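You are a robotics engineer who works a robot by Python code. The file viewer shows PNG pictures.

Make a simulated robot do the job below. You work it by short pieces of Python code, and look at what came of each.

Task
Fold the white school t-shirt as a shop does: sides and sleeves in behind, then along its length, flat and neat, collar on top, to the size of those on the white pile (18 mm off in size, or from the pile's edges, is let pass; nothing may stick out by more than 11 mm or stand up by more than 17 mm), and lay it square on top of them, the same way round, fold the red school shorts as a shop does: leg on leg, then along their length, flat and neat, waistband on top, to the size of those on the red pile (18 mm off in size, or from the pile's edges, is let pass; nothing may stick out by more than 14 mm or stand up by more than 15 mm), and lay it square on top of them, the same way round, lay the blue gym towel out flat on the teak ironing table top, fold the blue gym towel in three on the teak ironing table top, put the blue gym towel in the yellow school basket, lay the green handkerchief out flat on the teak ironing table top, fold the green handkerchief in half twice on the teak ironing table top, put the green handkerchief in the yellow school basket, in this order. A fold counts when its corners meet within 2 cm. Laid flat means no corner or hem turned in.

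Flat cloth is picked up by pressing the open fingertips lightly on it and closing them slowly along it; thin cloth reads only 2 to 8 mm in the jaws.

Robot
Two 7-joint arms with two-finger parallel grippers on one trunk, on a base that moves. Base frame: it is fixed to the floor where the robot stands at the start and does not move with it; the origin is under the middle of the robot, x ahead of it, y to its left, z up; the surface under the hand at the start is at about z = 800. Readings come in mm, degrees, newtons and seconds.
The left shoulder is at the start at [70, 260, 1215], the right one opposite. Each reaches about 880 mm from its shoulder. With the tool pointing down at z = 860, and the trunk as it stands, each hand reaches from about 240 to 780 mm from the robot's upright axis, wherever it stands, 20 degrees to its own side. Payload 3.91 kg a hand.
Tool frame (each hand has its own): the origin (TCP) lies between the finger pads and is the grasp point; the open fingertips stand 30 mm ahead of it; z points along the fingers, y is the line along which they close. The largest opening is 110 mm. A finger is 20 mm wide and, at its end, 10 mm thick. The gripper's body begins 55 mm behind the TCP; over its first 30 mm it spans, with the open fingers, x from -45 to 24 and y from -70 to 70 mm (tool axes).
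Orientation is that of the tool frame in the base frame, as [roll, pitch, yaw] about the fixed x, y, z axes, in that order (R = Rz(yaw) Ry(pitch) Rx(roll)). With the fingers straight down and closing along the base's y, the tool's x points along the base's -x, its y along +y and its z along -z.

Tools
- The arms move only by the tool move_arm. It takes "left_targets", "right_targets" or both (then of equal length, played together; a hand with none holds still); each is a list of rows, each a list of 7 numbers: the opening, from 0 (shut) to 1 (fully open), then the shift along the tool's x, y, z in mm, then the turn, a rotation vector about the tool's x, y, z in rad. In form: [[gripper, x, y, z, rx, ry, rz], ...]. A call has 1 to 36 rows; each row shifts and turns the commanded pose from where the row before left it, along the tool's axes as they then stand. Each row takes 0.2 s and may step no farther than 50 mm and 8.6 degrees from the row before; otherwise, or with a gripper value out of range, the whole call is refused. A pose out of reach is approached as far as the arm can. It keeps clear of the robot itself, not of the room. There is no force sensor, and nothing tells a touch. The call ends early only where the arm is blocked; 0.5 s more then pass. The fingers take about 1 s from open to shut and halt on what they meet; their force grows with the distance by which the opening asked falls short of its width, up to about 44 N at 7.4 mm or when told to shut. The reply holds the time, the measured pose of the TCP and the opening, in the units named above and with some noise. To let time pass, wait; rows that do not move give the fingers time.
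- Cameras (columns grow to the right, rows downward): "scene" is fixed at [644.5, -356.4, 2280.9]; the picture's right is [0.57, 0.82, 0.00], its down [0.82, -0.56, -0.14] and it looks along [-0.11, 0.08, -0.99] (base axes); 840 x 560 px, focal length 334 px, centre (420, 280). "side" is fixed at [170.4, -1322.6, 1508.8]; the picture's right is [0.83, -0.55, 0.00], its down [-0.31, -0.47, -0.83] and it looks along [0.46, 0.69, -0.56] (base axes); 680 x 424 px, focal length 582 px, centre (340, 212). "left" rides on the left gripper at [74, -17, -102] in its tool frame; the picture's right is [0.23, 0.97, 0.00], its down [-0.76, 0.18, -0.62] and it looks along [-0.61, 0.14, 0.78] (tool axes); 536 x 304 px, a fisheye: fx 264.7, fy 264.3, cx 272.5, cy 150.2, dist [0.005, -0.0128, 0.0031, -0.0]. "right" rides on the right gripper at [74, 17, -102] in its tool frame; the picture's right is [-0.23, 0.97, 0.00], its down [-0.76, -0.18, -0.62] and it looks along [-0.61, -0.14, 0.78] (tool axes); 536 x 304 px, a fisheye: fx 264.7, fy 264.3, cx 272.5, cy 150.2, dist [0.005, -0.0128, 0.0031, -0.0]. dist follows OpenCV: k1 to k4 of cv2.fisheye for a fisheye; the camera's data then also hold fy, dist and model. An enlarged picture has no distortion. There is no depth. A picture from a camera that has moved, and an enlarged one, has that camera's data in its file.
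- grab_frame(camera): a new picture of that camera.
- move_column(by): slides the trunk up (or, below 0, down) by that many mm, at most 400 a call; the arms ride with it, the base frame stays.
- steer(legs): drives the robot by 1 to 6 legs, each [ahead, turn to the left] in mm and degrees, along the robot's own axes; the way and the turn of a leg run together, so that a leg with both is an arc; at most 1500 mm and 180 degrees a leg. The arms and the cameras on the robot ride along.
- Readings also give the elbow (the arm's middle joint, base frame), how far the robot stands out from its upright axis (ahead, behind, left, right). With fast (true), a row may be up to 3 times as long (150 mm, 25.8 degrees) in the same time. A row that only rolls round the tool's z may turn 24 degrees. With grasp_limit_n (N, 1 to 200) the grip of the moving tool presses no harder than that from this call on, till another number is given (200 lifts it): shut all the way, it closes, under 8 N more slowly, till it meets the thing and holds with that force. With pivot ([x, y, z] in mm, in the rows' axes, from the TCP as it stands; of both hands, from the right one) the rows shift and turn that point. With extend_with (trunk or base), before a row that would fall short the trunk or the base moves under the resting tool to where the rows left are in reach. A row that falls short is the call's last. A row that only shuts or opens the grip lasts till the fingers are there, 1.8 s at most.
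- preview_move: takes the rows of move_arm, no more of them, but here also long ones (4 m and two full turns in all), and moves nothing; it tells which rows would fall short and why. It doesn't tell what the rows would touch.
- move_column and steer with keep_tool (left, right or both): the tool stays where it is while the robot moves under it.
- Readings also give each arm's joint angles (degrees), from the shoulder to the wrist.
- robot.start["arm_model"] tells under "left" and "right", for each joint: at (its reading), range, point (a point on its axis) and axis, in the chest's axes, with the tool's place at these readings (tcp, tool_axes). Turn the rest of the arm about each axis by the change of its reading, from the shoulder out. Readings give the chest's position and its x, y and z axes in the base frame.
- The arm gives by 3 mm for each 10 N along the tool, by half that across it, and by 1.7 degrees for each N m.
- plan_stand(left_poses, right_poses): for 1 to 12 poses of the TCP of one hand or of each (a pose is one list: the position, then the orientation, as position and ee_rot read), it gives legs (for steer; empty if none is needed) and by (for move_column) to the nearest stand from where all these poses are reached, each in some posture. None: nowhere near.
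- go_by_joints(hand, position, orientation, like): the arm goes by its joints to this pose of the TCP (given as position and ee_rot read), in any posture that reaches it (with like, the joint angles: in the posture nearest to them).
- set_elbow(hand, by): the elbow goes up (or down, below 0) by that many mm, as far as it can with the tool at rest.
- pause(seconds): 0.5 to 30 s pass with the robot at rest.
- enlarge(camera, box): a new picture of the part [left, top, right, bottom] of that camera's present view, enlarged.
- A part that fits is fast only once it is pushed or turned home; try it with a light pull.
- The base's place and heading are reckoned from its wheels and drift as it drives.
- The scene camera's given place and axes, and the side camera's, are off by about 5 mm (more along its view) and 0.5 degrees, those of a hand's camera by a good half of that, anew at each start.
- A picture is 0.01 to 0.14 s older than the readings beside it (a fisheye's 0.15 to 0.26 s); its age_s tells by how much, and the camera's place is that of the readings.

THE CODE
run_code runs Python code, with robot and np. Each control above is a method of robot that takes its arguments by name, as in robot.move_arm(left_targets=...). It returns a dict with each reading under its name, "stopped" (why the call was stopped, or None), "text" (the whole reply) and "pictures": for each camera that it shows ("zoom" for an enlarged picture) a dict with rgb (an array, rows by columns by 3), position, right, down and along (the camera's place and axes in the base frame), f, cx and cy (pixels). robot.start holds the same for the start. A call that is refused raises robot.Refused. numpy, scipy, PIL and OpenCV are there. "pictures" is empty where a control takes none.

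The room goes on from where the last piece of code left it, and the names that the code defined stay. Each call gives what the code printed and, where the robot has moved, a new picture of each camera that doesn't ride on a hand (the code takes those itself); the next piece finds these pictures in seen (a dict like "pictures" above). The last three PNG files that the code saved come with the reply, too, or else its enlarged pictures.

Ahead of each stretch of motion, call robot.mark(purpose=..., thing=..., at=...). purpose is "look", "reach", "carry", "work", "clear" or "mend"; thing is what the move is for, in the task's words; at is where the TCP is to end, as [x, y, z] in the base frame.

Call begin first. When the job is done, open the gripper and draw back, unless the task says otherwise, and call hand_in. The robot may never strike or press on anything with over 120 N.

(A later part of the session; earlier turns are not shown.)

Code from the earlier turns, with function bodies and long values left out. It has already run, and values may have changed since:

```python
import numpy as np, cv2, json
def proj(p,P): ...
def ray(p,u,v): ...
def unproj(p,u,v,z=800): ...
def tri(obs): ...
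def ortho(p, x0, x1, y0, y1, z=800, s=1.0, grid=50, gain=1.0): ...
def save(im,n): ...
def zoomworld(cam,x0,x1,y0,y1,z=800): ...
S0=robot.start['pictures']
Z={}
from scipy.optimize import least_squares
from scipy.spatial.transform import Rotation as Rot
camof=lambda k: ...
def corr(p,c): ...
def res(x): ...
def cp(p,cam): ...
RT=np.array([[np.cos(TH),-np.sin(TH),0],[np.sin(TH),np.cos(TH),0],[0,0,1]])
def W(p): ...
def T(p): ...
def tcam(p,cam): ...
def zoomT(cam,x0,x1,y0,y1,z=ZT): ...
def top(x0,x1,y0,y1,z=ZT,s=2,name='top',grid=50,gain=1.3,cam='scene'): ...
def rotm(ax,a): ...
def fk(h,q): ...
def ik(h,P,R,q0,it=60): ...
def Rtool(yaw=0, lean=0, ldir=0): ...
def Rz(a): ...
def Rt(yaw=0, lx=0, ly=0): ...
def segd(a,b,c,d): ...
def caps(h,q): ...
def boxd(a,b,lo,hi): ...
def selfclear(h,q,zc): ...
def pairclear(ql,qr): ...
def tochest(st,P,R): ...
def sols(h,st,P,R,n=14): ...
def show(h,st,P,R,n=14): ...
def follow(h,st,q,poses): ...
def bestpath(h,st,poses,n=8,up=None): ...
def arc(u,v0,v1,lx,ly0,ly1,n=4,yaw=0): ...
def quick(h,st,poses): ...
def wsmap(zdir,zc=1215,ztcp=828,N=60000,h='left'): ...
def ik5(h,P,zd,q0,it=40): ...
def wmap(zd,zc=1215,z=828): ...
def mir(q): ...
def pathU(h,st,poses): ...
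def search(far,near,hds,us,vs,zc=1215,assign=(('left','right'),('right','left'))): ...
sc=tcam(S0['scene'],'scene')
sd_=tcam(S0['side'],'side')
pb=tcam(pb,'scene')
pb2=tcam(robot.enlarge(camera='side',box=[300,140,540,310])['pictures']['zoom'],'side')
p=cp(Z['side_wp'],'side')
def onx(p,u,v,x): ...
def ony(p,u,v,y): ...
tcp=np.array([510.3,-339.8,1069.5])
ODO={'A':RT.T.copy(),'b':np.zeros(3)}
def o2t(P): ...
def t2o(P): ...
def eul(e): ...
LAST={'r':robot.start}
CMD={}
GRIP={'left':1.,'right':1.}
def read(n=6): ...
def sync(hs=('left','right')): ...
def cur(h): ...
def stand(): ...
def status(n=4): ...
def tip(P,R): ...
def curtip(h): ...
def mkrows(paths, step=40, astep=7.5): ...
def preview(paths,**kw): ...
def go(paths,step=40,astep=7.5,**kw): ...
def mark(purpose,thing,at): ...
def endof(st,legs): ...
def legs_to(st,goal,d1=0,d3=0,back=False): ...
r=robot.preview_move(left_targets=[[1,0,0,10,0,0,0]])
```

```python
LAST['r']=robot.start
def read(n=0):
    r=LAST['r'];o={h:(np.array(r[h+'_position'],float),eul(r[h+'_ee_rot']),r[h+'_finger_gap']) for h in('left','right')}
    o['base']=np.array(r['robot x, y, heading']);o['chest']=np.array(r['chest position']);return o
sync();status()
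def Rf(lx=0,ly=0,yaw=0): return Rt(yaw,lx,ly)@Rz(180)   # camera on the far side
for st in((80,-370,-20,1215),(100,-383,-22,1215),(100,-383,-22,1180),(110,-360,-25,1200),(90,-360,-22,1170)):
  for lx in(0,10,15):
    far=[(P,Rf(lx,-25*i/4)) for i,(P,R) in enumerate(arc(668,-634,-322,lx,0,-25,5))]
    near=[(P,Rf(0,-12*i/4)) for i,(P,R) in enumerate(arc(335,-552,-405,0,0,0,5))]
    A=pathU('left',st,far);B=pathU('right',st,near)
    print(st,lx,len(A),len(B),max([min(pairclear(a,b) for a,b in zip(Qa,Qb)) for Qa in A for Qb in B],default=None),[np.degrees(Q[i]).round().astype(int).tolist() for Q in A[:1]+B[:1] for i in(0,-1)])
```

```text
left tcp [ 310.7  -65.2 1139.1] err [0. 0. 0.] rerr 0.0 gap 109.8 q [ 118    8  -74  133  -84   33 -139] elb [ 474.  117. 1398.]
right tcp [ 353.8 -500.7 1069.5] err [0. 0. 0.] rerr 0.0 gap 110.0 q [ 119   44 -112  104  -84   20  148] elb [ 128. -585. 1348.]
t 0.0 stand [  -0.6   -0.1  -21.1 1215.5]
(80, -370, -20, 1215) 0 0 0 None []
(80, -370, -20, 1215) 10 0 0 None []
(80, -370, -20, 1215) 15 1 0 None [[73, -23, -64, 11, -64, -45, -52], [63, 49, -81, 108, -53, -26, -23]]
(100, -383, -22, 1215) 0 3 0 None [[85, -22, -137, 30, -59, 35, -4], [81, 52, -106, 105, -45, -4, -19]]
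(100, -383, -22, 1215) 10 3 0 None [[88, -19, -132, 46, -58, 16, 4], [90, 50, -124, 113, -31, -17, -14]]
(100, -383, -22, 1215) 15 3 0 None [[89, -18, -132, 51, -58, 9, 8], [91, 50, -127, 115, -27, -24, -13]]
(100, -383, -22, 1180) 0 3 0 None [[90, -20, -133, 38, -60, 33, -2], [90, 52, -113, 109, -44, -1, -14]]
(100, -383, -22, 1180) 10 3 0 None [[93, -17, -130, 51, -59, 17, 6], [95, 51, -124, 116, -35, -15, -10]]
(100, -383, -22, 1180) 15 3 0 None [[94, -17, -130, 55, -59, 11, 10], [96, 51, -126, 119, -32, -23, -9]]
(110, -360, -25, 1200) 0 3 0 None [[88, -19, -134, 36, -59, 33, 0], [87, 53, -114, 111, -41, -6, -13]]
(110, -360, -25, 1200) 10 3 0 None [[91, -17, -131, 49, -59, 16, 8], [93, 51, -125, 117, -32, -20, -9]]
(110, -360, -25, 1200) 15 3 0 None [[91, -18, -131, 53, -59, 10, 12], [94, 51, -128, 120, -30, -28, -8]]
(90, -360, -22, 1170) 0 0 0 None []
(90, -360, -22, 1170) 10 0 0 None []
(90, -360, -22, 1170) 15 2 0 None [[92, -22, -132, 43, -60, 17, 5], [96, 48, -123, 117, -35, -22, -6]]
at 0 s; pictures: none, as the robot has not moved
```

```python
for lxn,lyn in((0,0),(-12,-8)):
  print(lxn,lyn)
  far=[(P,Rf(15,-25*i/2)) for i,(P,R) in enumerate(arc(668,-634,-322,0,0,0,3))]
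  near=[(P,Rf(lxn*i/2,lyn*i/2)) for i,(P,R) in enumerate(arc(335,-552,-408,0,0,0,3))]
  search(far,near,(-26,-22,-18,-14,-10),(50,70,90,110),range(-443,-320,20),zc=1200,assign=(('left','right'),))
```

```text
0 0
left -26 [(50, -383, 92), (50, -363, 66), (70, -363, 89), (70, -343, 62), (90, -363, 107), (90, -343, 82), (110, -363, 119), (110, -343, 102)]
left -22 [(50, -403, 77), (50, -383, 54), (70, -383, 77), (90, -383, 98), (90, -363, 71), (90, -343, 74), (110, -363, 95), (110, -343, 82)]
left -18 [(50, -423, 63), (70, -403, 63), (90, -403, 88), (90, -383, 63), (90, -363, 78), (110, -383, 79), (110, -363, 87)]
left -14 [(50, -443, 49), (50, -403, 52), (70, -423, 45), (70, -403, 58), (90, -423, 72), (90, -403, 66), (110, -403, 70)]
left -10 [(50, -443, 39), (70, -443, 46), (90, -443, 48), (110, -423, 73)]
-12 -8
left -26 [(70, -343, 62), (90, -343, 82), (110, -343, 102)]
left -22 [(90, -363, 71), (90, -343, 74), (110, -363, 95), (110, -343, 82)]
left -18 [(90, -383, 63), (90, -363, 78), (110, -383, 79), (110, -363, 87)]
left -14 [(50, -403, 52), (70, -403, 58), (90, -403, 66), (110, -403, 70)]
left -10 [(50, -443, 39), (70, -443, 46), (110, -423, 73)]
at 0 s; pictures: none, as the robot has not moved
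```

```python
legs=legs_to((0,0,-21.1),(92,-382,-19),40,40);print(legs)
mark('reach','white school t-shirt',(668,-634,830))
r=robot.steer(legs=legs);LAST['r']=r;print(r['text']);sync();status()
def hcam(h,box=None):
    p=robot.enlarge(camera=h,box=box or [60,0,480,250])['pictures']['zoom'] if box!='raw' else robot.grab_frame(camera=h)['pictures'][h]
    q=dict(p);q['position']=o2t(p['position'])
    for k in('right','down','along'): q[k]=ODO['A']@p[k]
    return q
HL0=hcam('left');HR0=hcam('right')
save(np.hstack([ortho(HL0,250,900,-750,0,799,1.1),ortho(HR0,250,900,-750,0,799,1.1)]),'h')
```

```text
[[40.0, -61.1], [325.7, 0.0], [40.0, 63.2]]
t: 8.0
left_position: [543.9, -269.6, 1139.1]
left_ee_rot: [179.9, 0.0, -178.9]
left_finger_gap: 109.8
left_joint angles: [117.8, 7.4, -74.2, 132.6, -83.7, 32.8, -139.1]
left_elbow: [630.3, -39.1, 1399.3]
right_position: [746.6, -659.5, 1073.5]
right_ee_rot: [-180.0, 0.0, -179.0]
right_finger_gap: 110.0
right_joint angles: [119.0, 43.6, -112.0, 104.1, -83.8, 19.7, 147.5]
right_elbow: [572.1, -822.2, 1347.1]
trunk travel left (down, up): [-725.0, 215.0]
robot x, y, heading: [230.9, -328.8, 1.1]
stands out: [563.0, 284.0, 359.0, 579.0]
chest position: [231.7, -327.2, 1214.1]
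chest axes: [[0.9999, 0.0169, -0.0001], [-0.0169, 0.9999, -0.0002], [0.0001, 0.0002, 1.0]]
left tcp [ 410.4 -447.3 1139.1] err [0. 0. 0.] rerr 0.0 gap 109.8 q [ 118    7  -74  133  -84   33 -139] elb [ 574. -263. 1399.]
right tcp [ 459.1 -884.1 1073.5] err [0. 0. 0.] rerr 0.0 gap 110.0 q [ 119   44 -112  104  -84   20  148] elb [ 238. -973. 1347.]
t 8.0 stand [  98.4 -388.7  -20.1 1214.1]
at 8 s; pictures: scene, side, h.png
```

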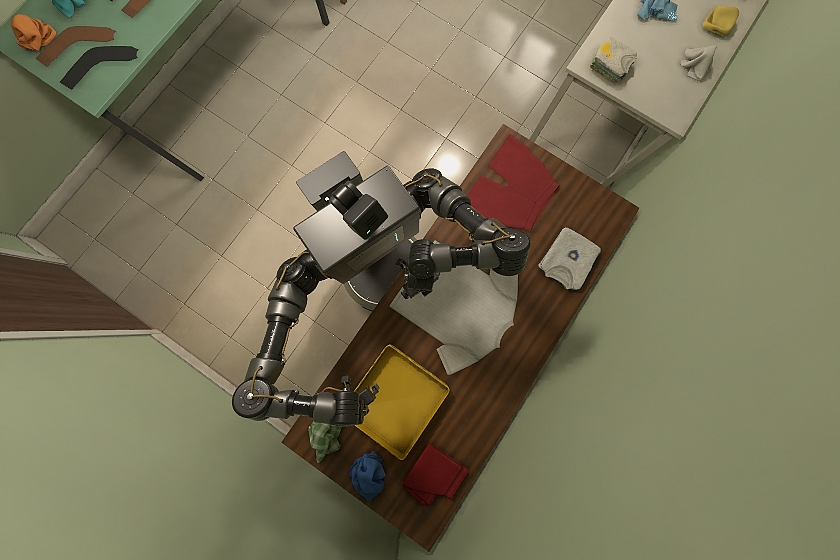

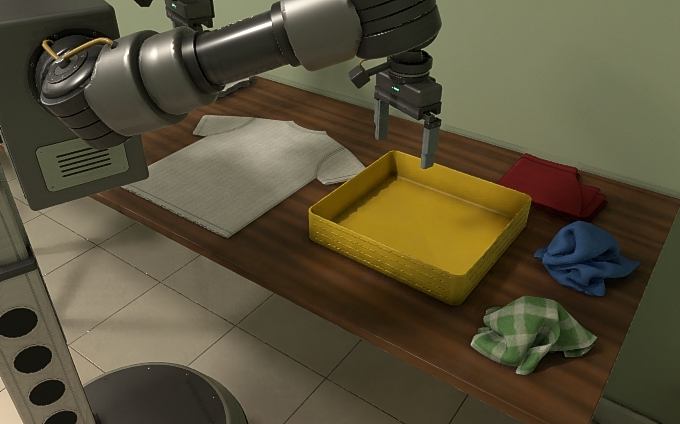

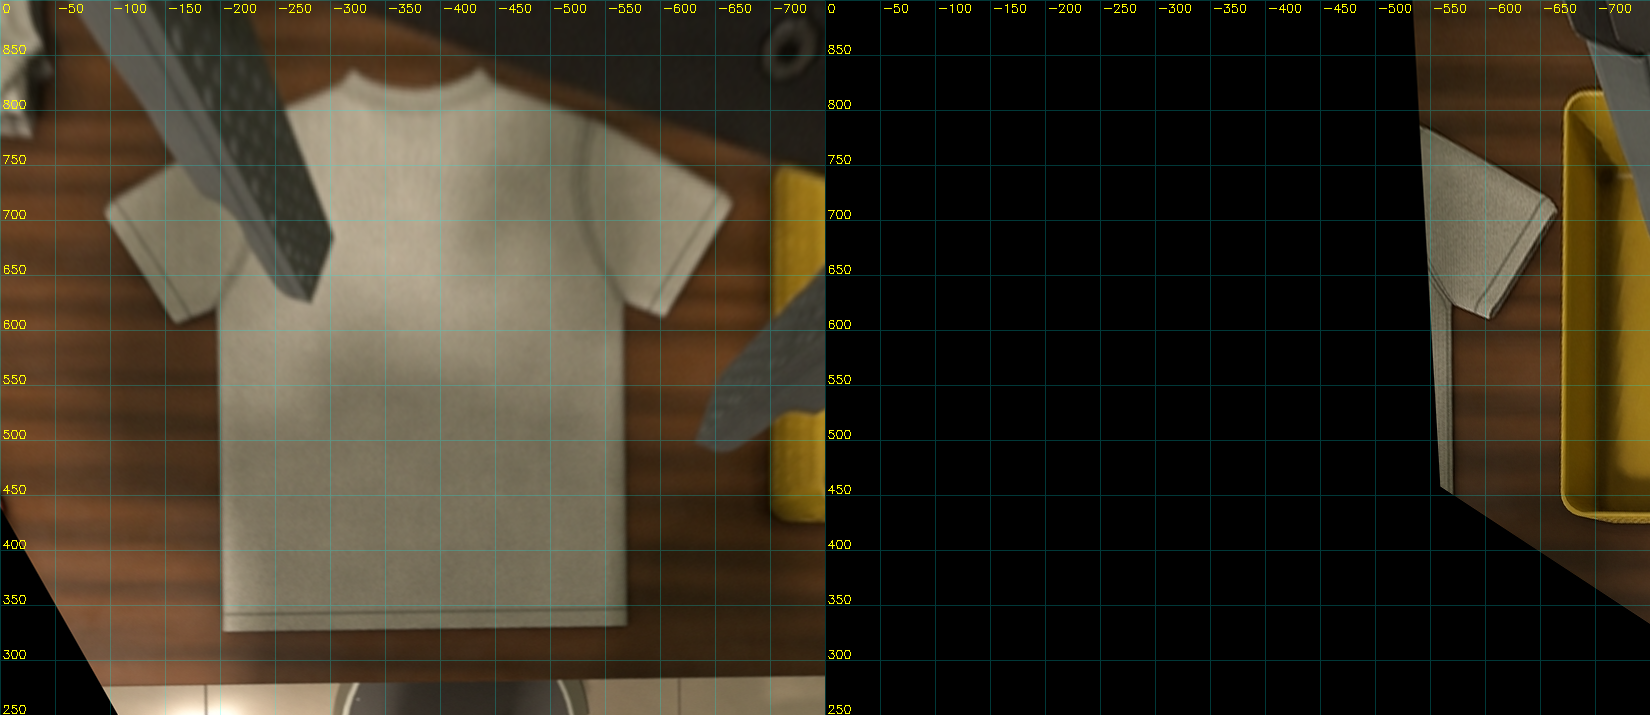

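```python
HC={'left':np.zeros(6),'right':np.zeros(6)}  # hand camera correction in camera axes
def hraw(h,box=None):
    p=robot.grab_frame(camera=h)['pictures'][h] if box=='raw' else robot.enlarge(camera=h,box=box or [40,0,500,250])['pictures']['zoom']
    p=dict(p);p['hand']=h;return p
def hfix(p,A=None,b=None,c=None,e=None):
    A=ODO['A'] if A is None else A;b=ODO['b'] if b is None else b;c=HC[p['hand']] if c is None else c
    M=np.stack([p['right'],p['down'],p['along']],1);pos=p['position']+M@c[:3];M=M@Rot.from_rotvec(c[3:]).as_matrix()
    if e is not None: pos=pos+e[:3];M=Rot.from_rotvec(e[3:]).as_matrix()@M
    q=dict(p);q['position']=A@pos+b;M=A@M;q['right'],q['down'],q['along']=M.T;return q
def hcam(h,box=None): return hfix(hraw(h,box))
def feat(im):
    g=cv2.GaussianBlur(np.log(im.astype(np.float32)+12),(0,0),2.0)
    return np.dstack([cv2.Sobel(g[...,1],cv2.CV_32F,1,0),cv2.Sobel(g[...,1],cv2.CV_32F,0,1)])
def match(ref,cam,pts,half=22,srch=24,thr=.8):
    out=[]
    for P in pts:
        uv=proj(cam,P);H,W_=cam['rgb'].shape[:2]
        if not(5<uv[0]<W_-5 and 5<uv[1]<H-5) or (np.array(P)-cam['position'])@cam['along']<0: continue
        a=feat(ortho(ref,P[0]-half,P[0]+half,P[1]-half,P[1]+half,P[2],2,0));w=half+srch
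        b=feat(ortho(cam,P[0]-w,P[0]+w,P[1]-w,P[1]+w,P[2],2,0))
        m=cv2.matchTemplate(b,a,cv2.TM_CCORR_NORMED);_,mx,_,(cx,cy)=cv2.minMaxLoc(m)
        if mx>thr:
            d=np.array([srch-cy/2,srch-cx/2,0]);out.append((np.array(P,float),proj(cam,np.array(P)+d),d,mx))
    return out
SHP=[(318.5,-200.5,799),(318.5,-567,799),(820,-326,799),(820,-440.5,799),(696,-666,799),(696,-101,799),(597,-163,799),(597,-603,799),(611,-200,799),(611,-567,799),(775,-226,799),(775,-541,799)]
ref0=tcam(Z['scene_shirt'],'scene');ref1=zoomT('scene',290,850,-690,-80)
OBS=[] # (stand index, raw picture, matches)
for k,h in(('L0a','left'),('R0a','right')):
    p=dict(Z[k]);p['hand']=h;m=match(ref0,hfix(p),[P for P in SHP if P!=SHP[1]])+match(ref1,hfix(p),SHP[1:2]);OBS.append((0,p,m));print(k,[(a[0][:2].tolist(),a[2][:2].tolist(),round(a[3],2)) for a in m])
for h in('left','right'):
    p=hraw(h,[20,0,536,260]);m=match(ref0,hfix(p),[P for P in SHP if P!=SHP[1]])+match(ref1,hfix(p),SHP[1:2]);OBS.append((1,p,m));print(h,[(a[0][:2].tolist(),a[2][:2].tolist(),round(a[3],2)) for a in m])
save(np.hstack([OBS[-2][1]['rgb'],OBS[-1][1]['rgb']]),'h')
```

```text
L0a [([318.5, -200.5], [3.5, -1.0], 0.9), ([611.0, -200.0], [4.5, 1.5], 0.82), ([318.5, -567.0], [6.5, -4.0], 0.86)]
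R0a [([318.5, -200.5], [4.0, -3.0], 0.96), ([696.0, -101.0], [3.5, -1.0], 0.94), ([597.0, -163.0], [3.0, -1.0], 0.91), ([597.0, -603.0], [3.5, -0.5], 0.87), ([611.0, -200.0], [2.5, -1.5], 0.9), ([611.0, -567.0], [3.0, -0.5], 0.86), ([775.0, -226.0], [2.5, -0.5], 0.86), ([318.5, -567.0], [5.0, -1.0], 0.95)]
left []
right [([611.0, -567.0], [12.0, -2.0], 0.9), ([775.0, -541.0], [13.0, 2.0], 0.83)]
at 8 s; pictures: h.png
```

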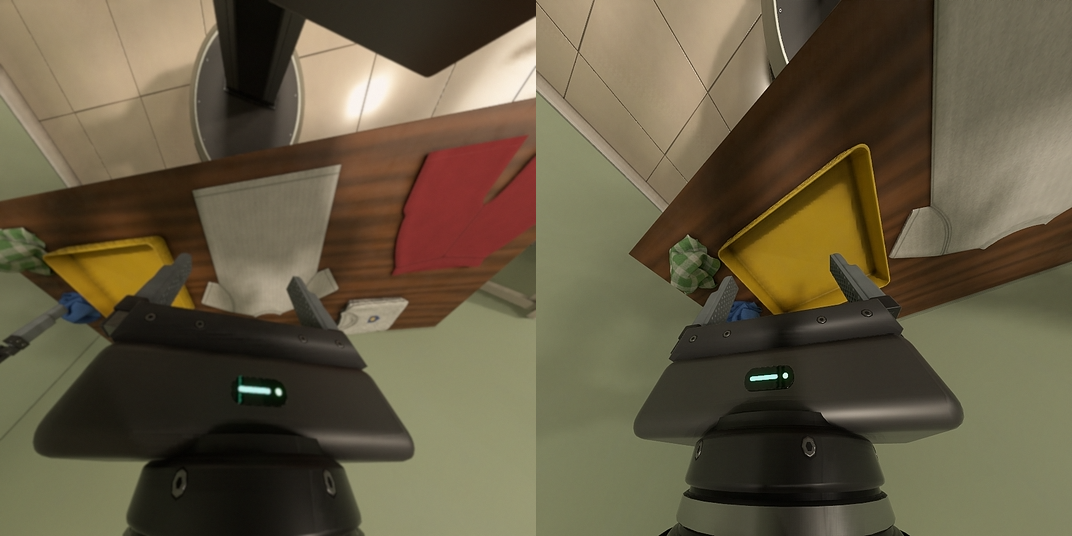

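```python
def hzoomraw(h,P,half=45):
    p=hcam(h,'raw');uv=proj(p,P)
    if not(2<uv[0]<534 and 2<uv[1]<302): return None
    b=[int(max(0,uv[0]-half)),int(max(0,uv[1]-half)),int(min(536,uv[0]+half)),int(min(304,uv[1]+half))]
    return hraw(h,b)
def observe(sid,pts,ref=None,hs=('left','right'),thr=.8,srch=24):
    for h in hs:
        M=[];p0=hraw(h,'raw')
        for P in pts:
            p=hzoomraw(h,P,40)
            if p is None: continue
            rf=ref if ref is not None else (ref1 if P==SHP[1] else ref0)
            for a in match(rf,hfix(p),[P],thr=thr,srch=srch):
                # store as a direction in camera axes
                d=np.array([(a[1][0]-p['cx'])/p['f'],(a[1][1]-p['cy'])/p['f'],1]);M.append((a[0],d/np.linalg.norm(d),a[2],a[3]))
        print(h,[(a[0][:2].round().tolist(),a[2][:2].tolist(),round(a[3],2)) for a in M])
        if M: OB.append((sid,p0,M))
OB=[]
for sid,p,m in OBS[:2]:
    M=[]
    for a in m:
        d=np.array([(a[1][0]-p['cx'])/p['f'],(a[1][1]-p['cy'])/p['f'],1]);M.append((a[0],d/np.linalg.norm(d),a[2],a[3]))
    OB.append((0,p,M))
def Ab(s): return Rz(s[2])@RT.T,np.array([s[0],s[1],0])
DZ=[0.]
def fit(show=True):
    sids=sorted({o[0] for o in OB});ns=len(sids)
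    def f(x):
        c={'left':x[0:6],'right':x[6:12]};dz=x[12];S=x[13:13+3*ns].reshape(-1,3);E=x[13+3*ns:].reshape(-1,6);r=[dz/4]
        for h in c: r+=list(c[h][:3]/2)+list(c[h][3:]/np.radians(.25))
        for sid,s in zip(sids,S): r+=list(s/([3,3,.2] if sid==0 else [60,60,4]))
        for (sid,p,M),e in zip(OB,E):
            r+=list(e[:3]/1.3)+list(e[3:]/np.radians(.08))
            q=hfix(p,*Ab(S[sids.index(sid)]),c[p['hand']],e);Mx=np.stack([q['right'],q['down'],q['along']],1)
            for P,d,_,_ in M:
                w=Mx@d;X=q['position']+w*(P[2]+dz-q['position'][2])/w[2];r+=list((X-P)[:2]/1.0)
        return np.array(r)
    x0=np.zeros(13+3*ns+6*len(OB));xs=np.r_[np.tile([1,1,1,.002,.002,.002],2),1,np.tile([1,1,.1],ns),np.tile([1,1,1,.002,.002,.002],len(OB))]
    s=least_squares(f,x0,x_scale=xs,loss='soft_l1');x=s.x;sd=np.sqrt(np.diag(np.linalg.inv(s.jac.T@s.jac)))
    HC['left'],HC['right']=x[:6],x[6:12];DZ[0]=x[12];ODO['A'],ODO['b']=Ab(x[13+3*ns-3:13+3*ns])
    if show:
        for h in HC: print(h,HC[h][:3],np.degrees(HC[h][3:]))
        print('dz %.1f +- %.1f'%(x[12],sd[12]),'stands',x[13:13+3*ns].reshape(-1,3)[-3:],'rms %.2f'%np.sqrt(np.mean(s.fun**2)))
observe(1,SHP);fit();status()
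```

```text
left [([820.0, -326.0], [14.5, 4.0], 0.85), ([820.0, -440.0], [15.5, 5.0], 0.83), ([696.0, -666.0], [17.0, 0.5], 0.94), ([696.0, -101.0], [10.0, 5.5], 0.94), ([597.0, -163.0], [9.5, 3.5], 0.95), ([597.0, -603.0], [15.5, 0.0], 0.94), ([611.0, -200.0], [9.5, 3.0], 0.92), ([611.0, -567.0], [15.0, 0.5], 0.94), ([775.0, -541.0], [15.5, 2.5], 0.91)]
right [([820.0, -440.0], [10.5, 1.0], 0.89), ([611.0, -567.0], [12.0, -2.0], 0.91), ([775.0, -541.0], [11.5, 1.5], 0.94)]
left [-0.27 -1.13  1.28] [ 0.06 -0.12  0.18]
right [ 0.47  0.16 -2.39] [ 0.03 -0.08 -0.05]
dz 0.6 +- 2.0 stands [[-1.37  1.48 -0.16]
 [-6.04  5.63 -0.54]] rms 0.40
left tcp [ 400.1 -445.5 1139.1] err [0. 0. 0.] rerr 0.0 gap 109.8 q [ 118    7  -74  133  -84   33 -139] elb [ 565. -263. 1399.]
right tcp [ 444.8 -882.7 1073.5] err [0. 0. 0.] rerr 0.0 gap 110.0 q [ 119   44 -112  104  -84   20  148] elb [ 223. -970. 1347.]
t 8.0 stand [  88.7 -383.9  -20.7 1214.1]
at 8 s; pictures: 075_zoom.png, 078_zoom.png, 081_zoom.png
```

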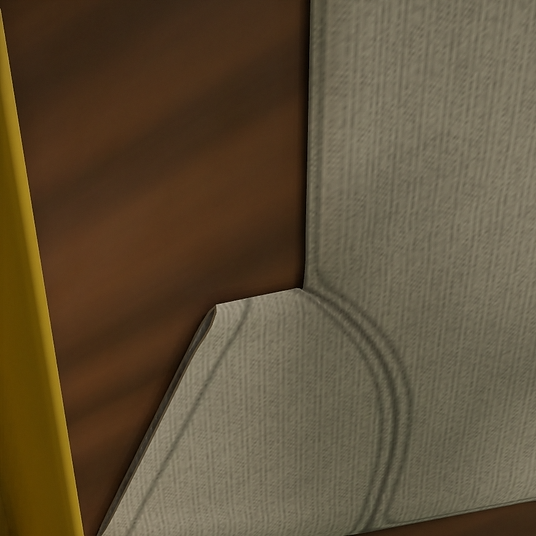

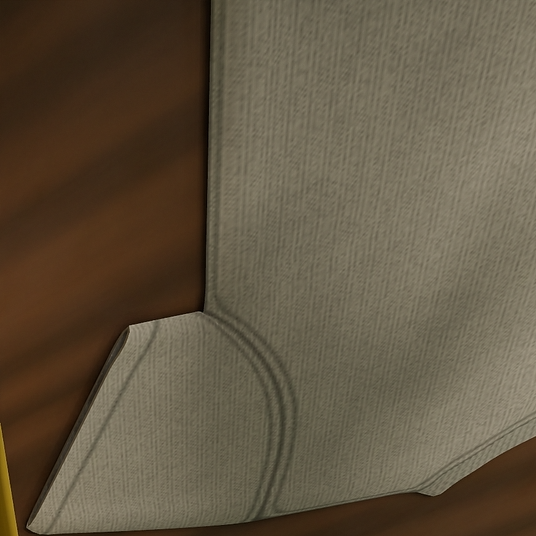

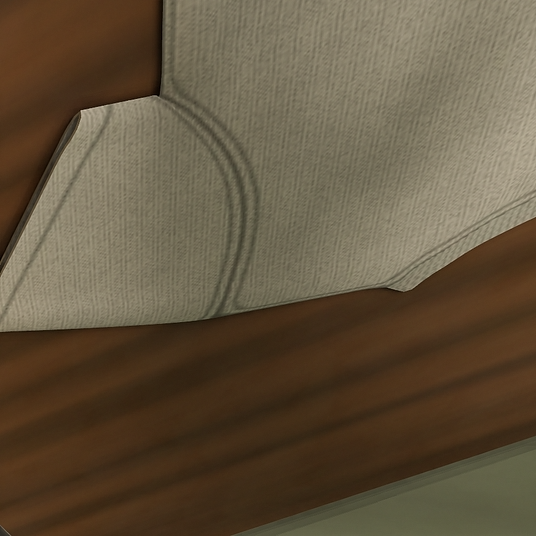

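```python
def K(P,R,g=None,n=1): return (tip(P,R),R,None if g is None else g/110.,n)
def blend(h,P1,R1,g1,n,turn=None,via=None,ease=True):
    # smooth path of fingertip point from the present pose; turn: sign/amount of extra roll route (deg about vertical); via: bezier control point
    P0=curtip(h);R0=cur(h)[1];g0=GRIP[h]*110;g1=g0 if g1 is None else g1;P1=np.array(P1,float);out=[]
    Rm=R1 if turn is None else Rz(-turn)@R1
    rv=Rot.from_matrix(R0.T@Rm).as_rotvec()
    for i in range(1,n+1):
        t=i/n;s=t*t*(3-2*t)*.5+t*.5 if ease else t
        P=P0+(P1-P0)*s if via is None else (1-s)**2*P0+2*s*(1-s)*np.array(via,float)+s*s*P1
        R=Rz((turn or 0)*t)@R0@Rot.from_rotvec(rv*t).as_matrix()
        out.append(K(P,R,g0+(g1-g0)*t))
    return out
pl=blend('left',(689,-634,840),Rf(12,0),28,25,turn=200,via=(660,-600,1020))
pr_=blend('right',(334,-545,840),Rf(0,0),26,25,turn=200,via=(340,-600,1040))
P_={'left':pl,'right':pr_}
r=preview(P_,step=49,astep=8.5)
if 'every row' in r['text']:
    mark('reach','white school t-shirt',(689,-634,829));go(P_,step=49,astep=8.5);status()
    observe(1,SHP,srch=12);fit()
    a=hcam('left',[170,10,380,190]);b=hcam('right',[170,10,380,190]);save(np.hstack([a['rgb'],b['rgb']]),'h')
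    save(np.hstack([ortho(a,600,760,-720,-560,799,4,20),ortho(b,270,430,-620,-460,799,4,20)]),'h2')
```

```text
25 rows; every row is in reach
left tcp [ 681.4 -637.1  869.6] err [-1.4 -3.1  0.3] rerr 0.2 gap 27.8 q [  84  -21 -110   27  -73    2  -19] elb [ 509. -440. 1175.]
right tcp [ 335.1 -544.   867.7] err [ 1.1  1.  -2.3] rerr 0.4 gap 26.1 q [  93   -4 -116  134  -68  -16   23] elb [ 431. -734. 1225.]
t 13.4 stand [  87.5 -384.1  -20.7 1218.3]
left [([696.0, -666.0], [-5.5, -0.5], 0.86)]
right []
left [-0.26 -3.01  0.37] [ 0.05 -0.12  0.18]
right [-0.06 -0.65 -3.14] [ 0.07 -0.09 -0.07]
dz 0.5 +- 2.0 stands [[ 0.15  1.19 -0.16]
 [-3.89  5.23 -0.52]] rms 0.42
at 13 s; pictures: scene, side, h.png, h2.png
```

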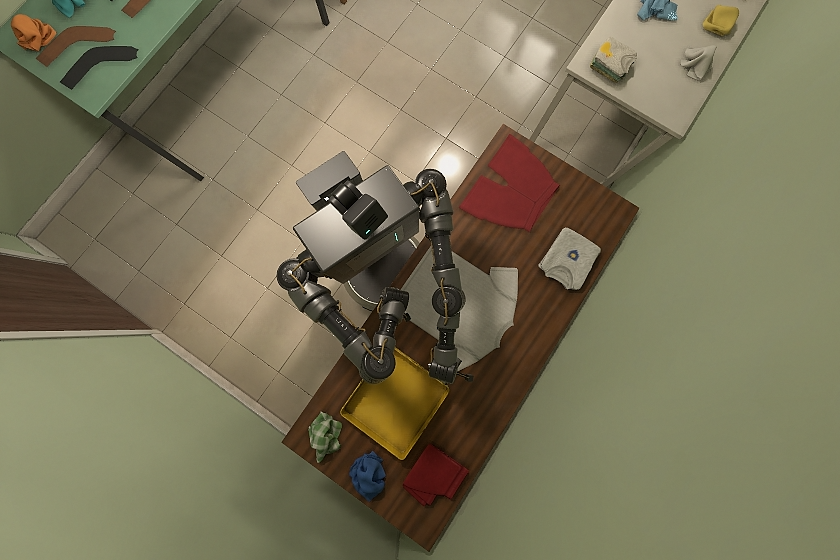

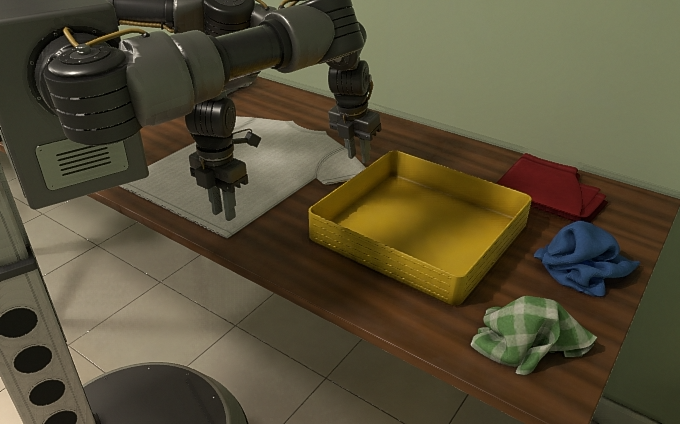

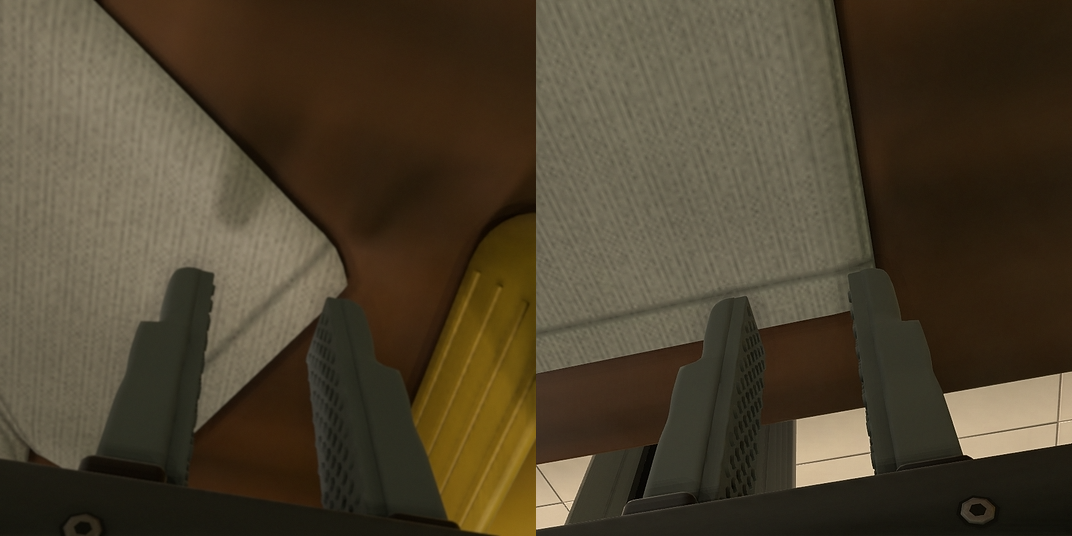

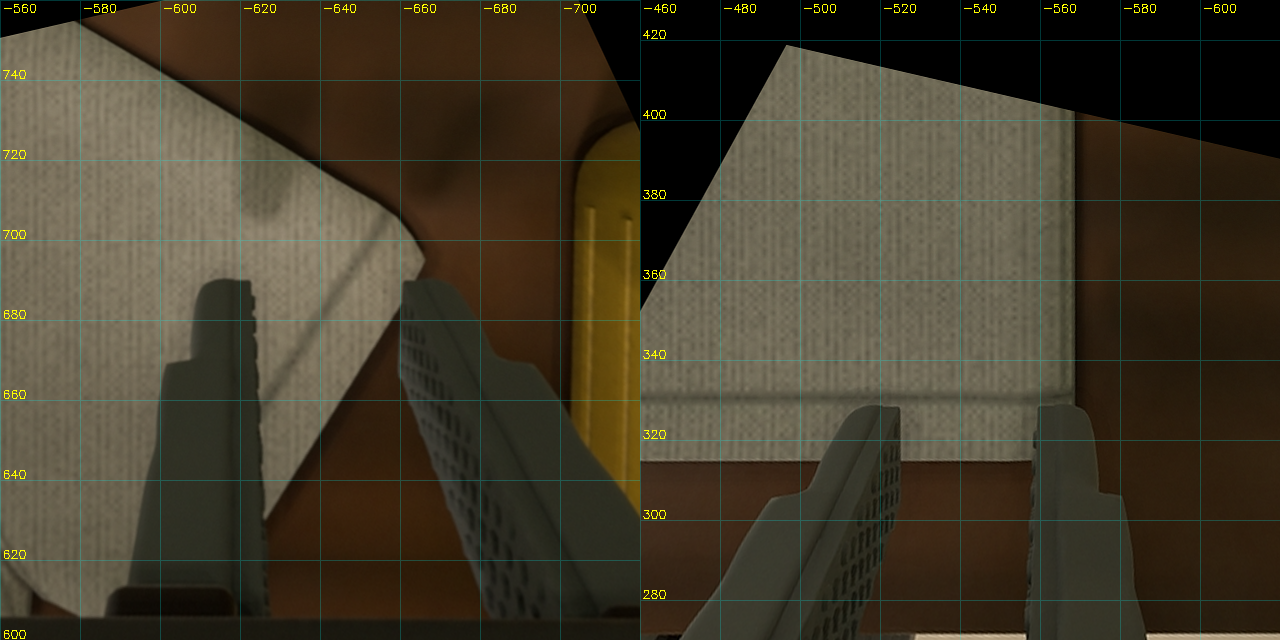

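```python
def fkpose(h,r=None):
    r=r or LAST['r'];p,R,_,_=fk(h,np.radians(r[h+'_joint angles']));C=np.array(r['chest axes']).T
    return p,R
# fingertip check in the tool frame
for h,p,pts,g in(('left',a,((214,272),(326,297)),28),('right',b,((212,297),(312,270)),26)):
    R0=eul(robot.start[h+'_ee_rot']);s0=S0[h];nom={'position':np.array([74,-17 if h=='left' else 17,-102.]),'right':R0.T@s0['right'],'down':R0.T@s0['down'],'along':R0.T@s0['along'],'f':p['f'],'cx':p['cx'],'cy':p['cy'],'hand':h}
    for cc in(np.zeros(6),HC[h]):
        q=hfix(nom,np.eye(3),np.zeros(3),cc);print(h,[unproj(q,*uv,30).round(1) for uv in pts])
def snap(): return {h:hcam(h,[170,10,380,190]) for h in('left','right')}
def dmove(p0,p1,zc):
    # real camera displacement (table frame) between two pictures of the plane z=zc
    g0=cv2.cvtColor(p0['rgb'],cv2.COLOR_RGB2GRAY);g1=cv2.cvtColor(p1['rgb'],cv2.COLOR_RGB2GRAY)
    m=np.zeros_like(g0);m[10:215,10:526]=255
    f=cv2.goodFeaturesToTrack(g0,400,.005,10,mask=m);f1,st_,er=cv2.calcOpticalFlowPyrLK(g0,g1,f,None,winSize=(41,41),maxLevel=3)
    f=f[st_[:,0]==1,0];f1=f1[st_[:,0]==1,0];X=np.array([unproj(p0,u,v,zc) for u,v in f])
    def r_(d):
        q=dict(p0);q['position']=p0['position']+d;return (proj(q,X)-f1).ravel()
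    s=least_squares(r_,np.zeros(3),loss='cauchy',f_scale=.5);return s.x.round(2),round(float(np.median(np.abs(s.fun))),2)
mark('reach','white school t-shirt',(689,-634,828))
go({'left':[K((689,-634,812),Rf(12,0)),K((689,-634,805),Rf(12,0))],'right':[K((332,-546,810),Rf()),K((332,-546,803),Rf())]});status();s1=snap();f1={h:fkpose(h)[0] for h in s1}
go({'left':[K((689,-634,799),Rf(12,0),None,2)],'right':[K((332,-546,797),Rf(),None,2)]});status();s2=snap()
for h in s1: print(h,dmove(s1[h],s2[h],799),fkpose(h)[0]-f1[h])
save(np.vstack([np.hstack([s['left']['rgb'],s['right']['rgb']]) for s in(s1,s2)]),'h')
```

```text
left [array([  8.9, -13.9,  30. ]), array([ 8.5, 15.4, 30. ])]
left [array([ 12.1, -14.9,  30. ]), array([11.7, 13.9, 30. ])]
right [array([  8. , -11.4,  30. ]), array([ 9.5, 14.9, 30. ])]
right [array([  9.6, -11.5,  30. ]), array([11.2, 15.1, 30. ])]
left tcp [ 683.2 -635.3  836.4] err [ 0.4 -1.3  2.1] rerr 0.2 gap 27.8 q [  82  -23 -119   23  -68    8  -17] elb [ 498. -445. 1153.]
right tcp [ 334.1 -545.7  831.3] err [ 2.1  0.3 -1.7] rerr 0.3 gap 26.1 q [  88   -4 -120  131  -67  -21   20] elb [ 433. -737. 1188.]
t 14.6 stand [  92.3 -385.1  -20.7 1214.3]
left tcp [ 682.8 -636.8  833.9] err [-0.  -2.8  5.6] rerr 0.5 gap 27.8 q [  82  -23 -124   25  -66   12  -13] elb [ 496. -444. 1151.]
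right tcp [ 334.  -545.6  830.9] err [2.  0.4 3.9] rerr 0.4 gap 26.0 q [  88   -3 -120  131  -67  -21   19] elb [ 435. -740. 1187.]
t 15.4 stand [  89.4 -382.8  -20.7 1217.2]
left (array([-0.11,  0.07, -0.66]), 23.6) [ 1.24  0.36 -3.92]
right (array([-0.08, -0.09,  0.11]), 0.34) [ 1.19 -0.73 -1.9 ]
at 15 s; pictures: scene, side, h.png
```

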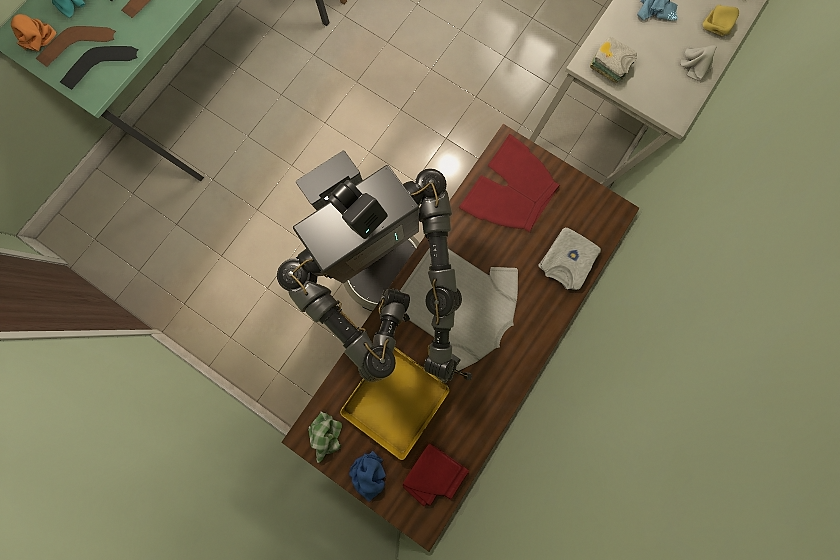

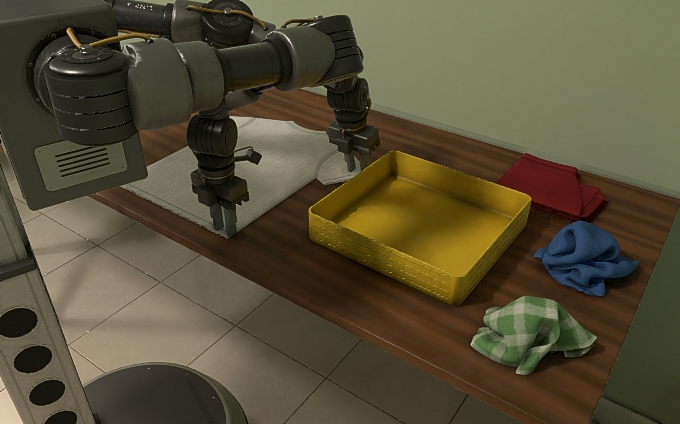

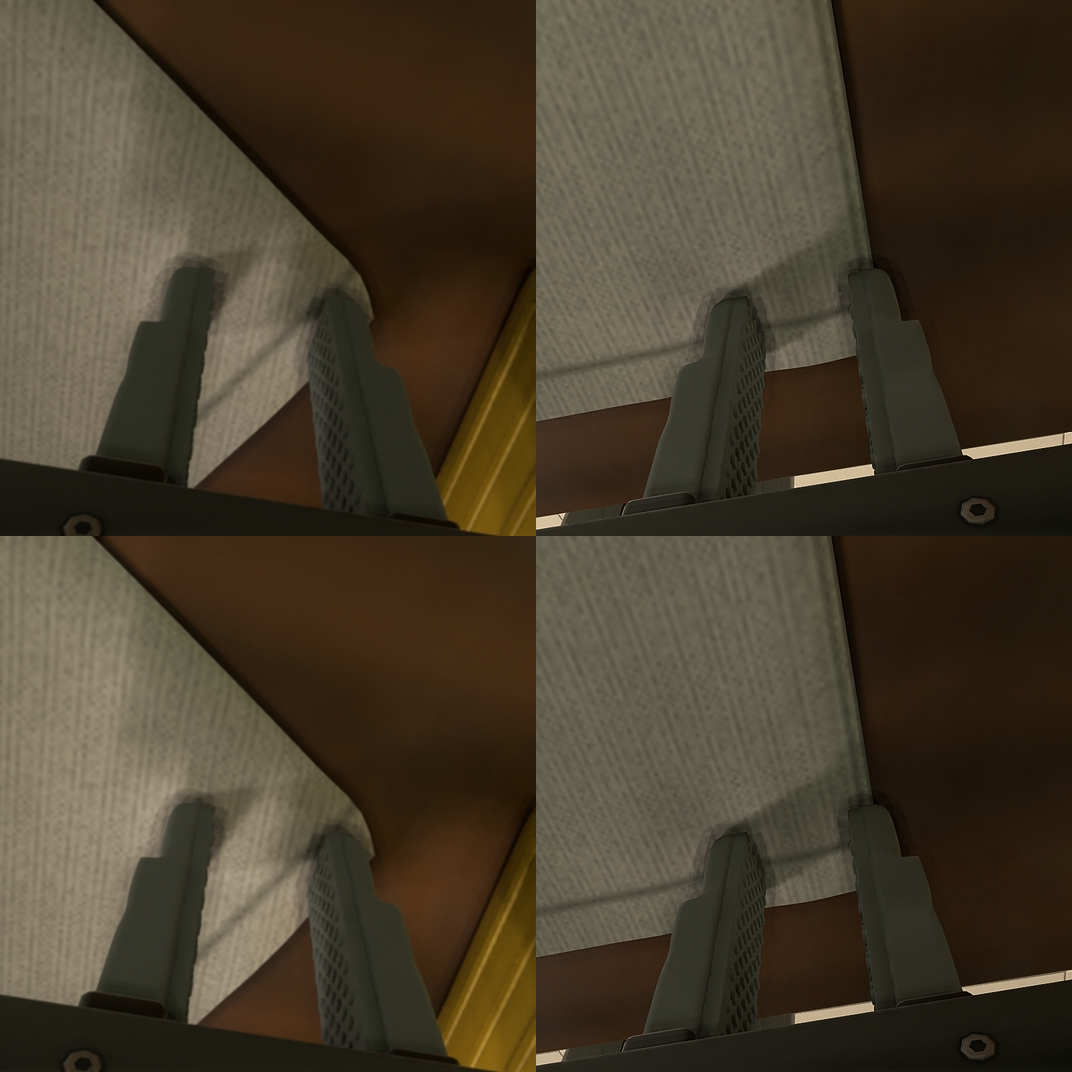

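```python
mark('work','white school t-shirt',(689,-622,830))
go({'left':[K((689,-634,802),Rf(12,0)),K((689,-622,802),Rf(12,0),2,8),K((689,-622,803),Rf(12,0),0,2)],
    'right':[K((332,-546,800.5),Rf()),K((332,-535,800.5),Rf(),2,8),K((332,-535,801.5),Rf(),0,2)]});status()
def hs2(name='h',box=[170,10,380,190]):
    s={h:hcam(h,box) for h in('left','right')};save(np.hstack([s['left']['rgb'],s['right']['rgb']]),name);return s
hs2();save(robot.enlarge(camera='side',box=[170,110,400,255])['pictures']['zoom']['rgb'],'s')
```

```text
left tcp [ 681.4 -624.2  832.9] err [-1.4 -2.2  0.6] rerr 0.2 gap 0.0 q [  84  -18 -119   35  -67    6  -11] elb [ 525. -421. 1164.]
right tcp [ 331.4 -536.3  831.9] err [-0.6 -1.3  0.4] rerr 0.5 gap 2.1 q [  88   -5 -120  130  -68  -20   21] elb [ 437. -725. 1190.]
t 18.5 stand [  90.6 -384.5  -20.7 1214.6]
at 19 s; pictures: scene, side, h.png, s.png
```

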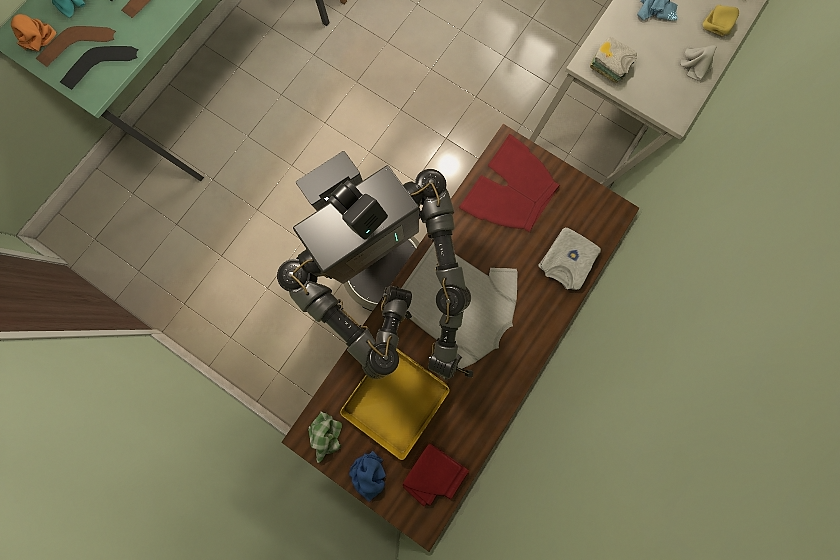

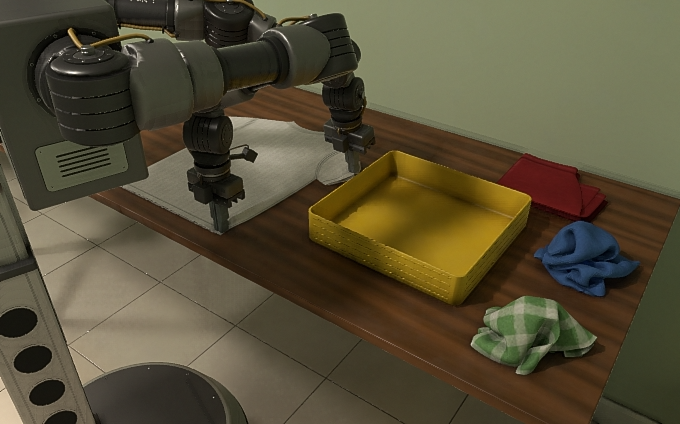

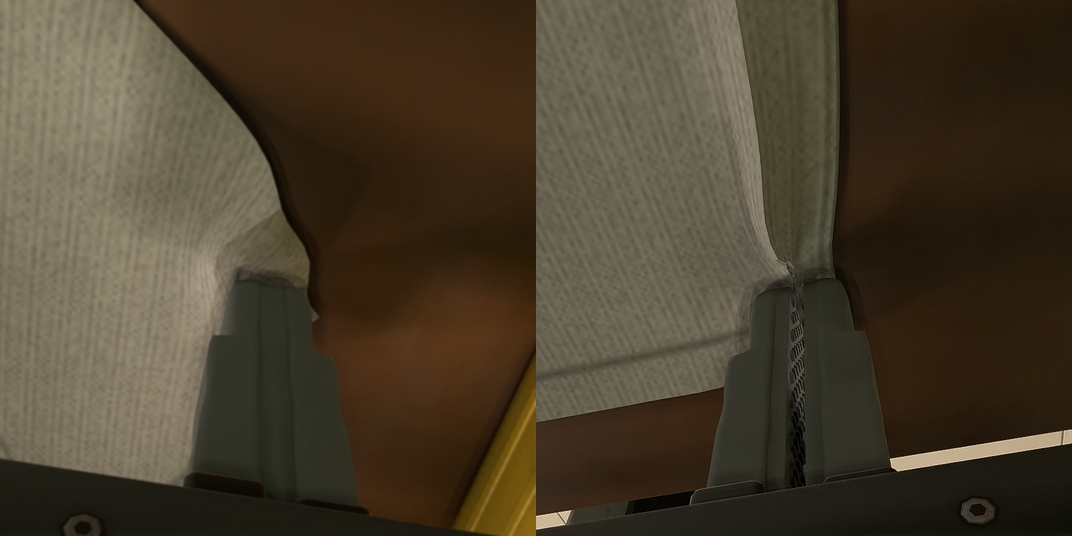

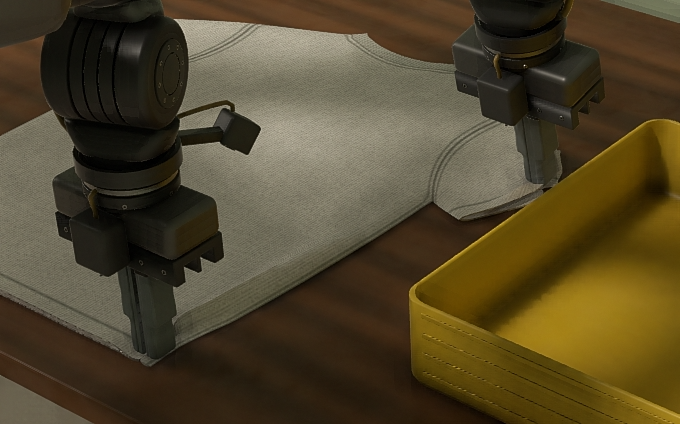

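```python
go({'left':[K((689,-620,828),Rf(12,0),0,3)],'right':[K((332,-534,812),Rf(),0,3)]});status()
hs2(box=[200,40,340,160]);save(robot.enlarge(camera='side',box=[300,125,400,190])['pictures']['zoom']['rgb'],'s')
```

```text
left tcp [ 681.5 -622.6  857.6] err [-1.2 -2.6  0.3] rerr 0.1 gap 0.0 q [  87  -16 -116   40  -69    5   -9] elb [ 533. -416. 1183.]
right tcp [ 332.8 -533.7  839.3] err [ 0.8  0.3 -2.7] rerr 0.4 gap 1.8 q [  89   -6 -119  131  -68  -19   22] elb [ 439. -724. 1196.]
t 19.7 stand [  91.2 -384.5  -20.7 1216.1]
at 20 s; pictures: scene, side, h.png, s.png
```

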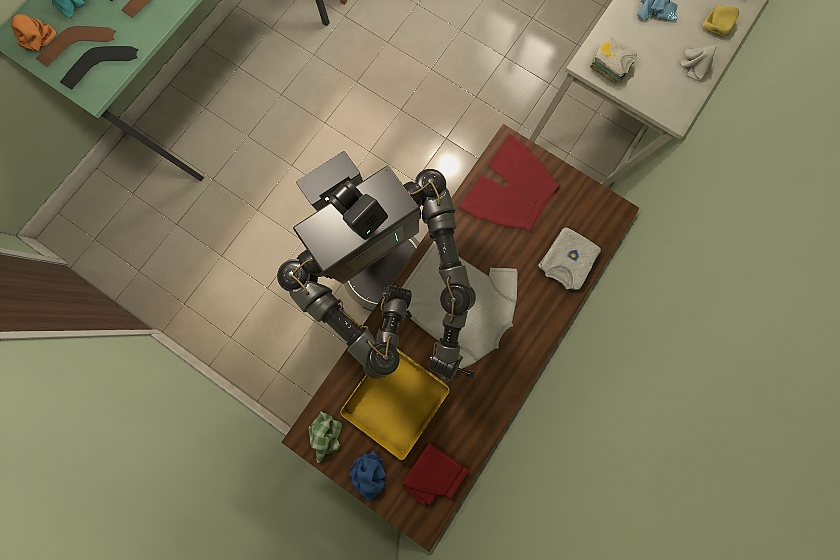

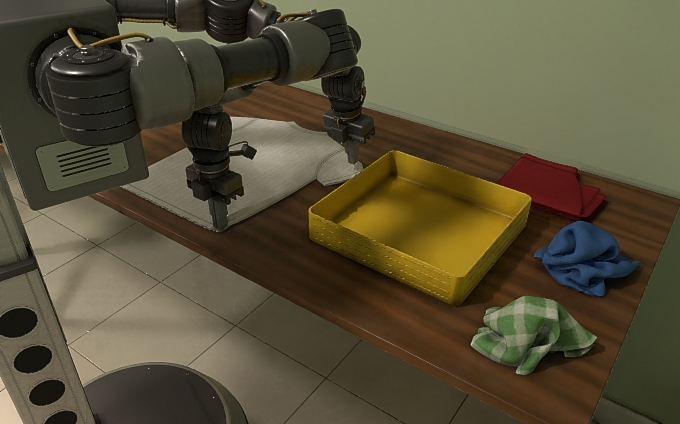

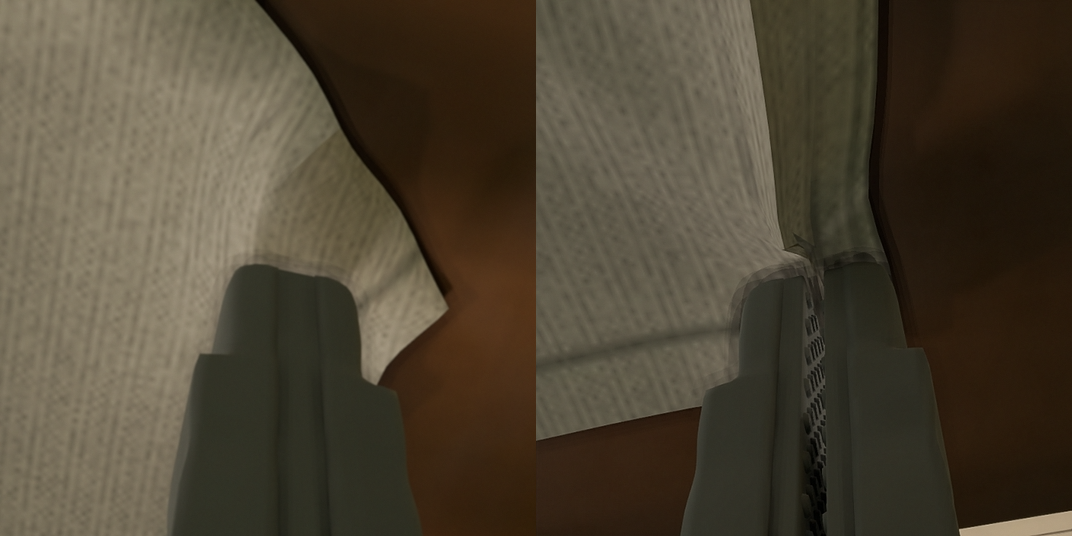

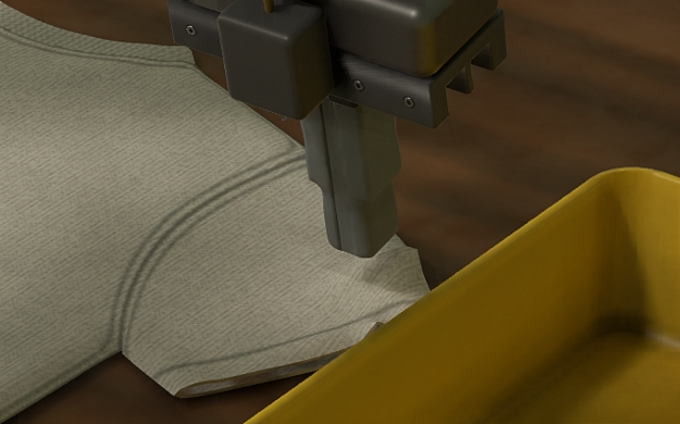

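```python
a=hcam('left',[150,0,400,190]);save(ortho(a,600,780,-720,-540,802,4,20),'h2')
save(robot.enlarge(camera='side',box=[310,140,385,195])['pictures']['zoom']['rgb'],'s')
for lx in(0,3,6):
  for c in((680,-622),(670,-618)):
    print(lx,c);preview({'left':[K((c[0],c[1],825),Rf(lx,0),44),K((c[0],c[1],800),Rf(lx,0),44)]})
```

```text
0 (680, -622)
3 rows; every row is in reach
0 (670, -618)
3 rows; every row is in reach
3 (680, -622)
3 rows; every row is in reach
3 (670, -618)
3 rows; every row is in reach
6 (680, -622)
2 rows; every row is in reach
6 (670, -618)
2 rows; every row is in reach
at 20 s; pictures: scene, side, h2.png, s.png
```

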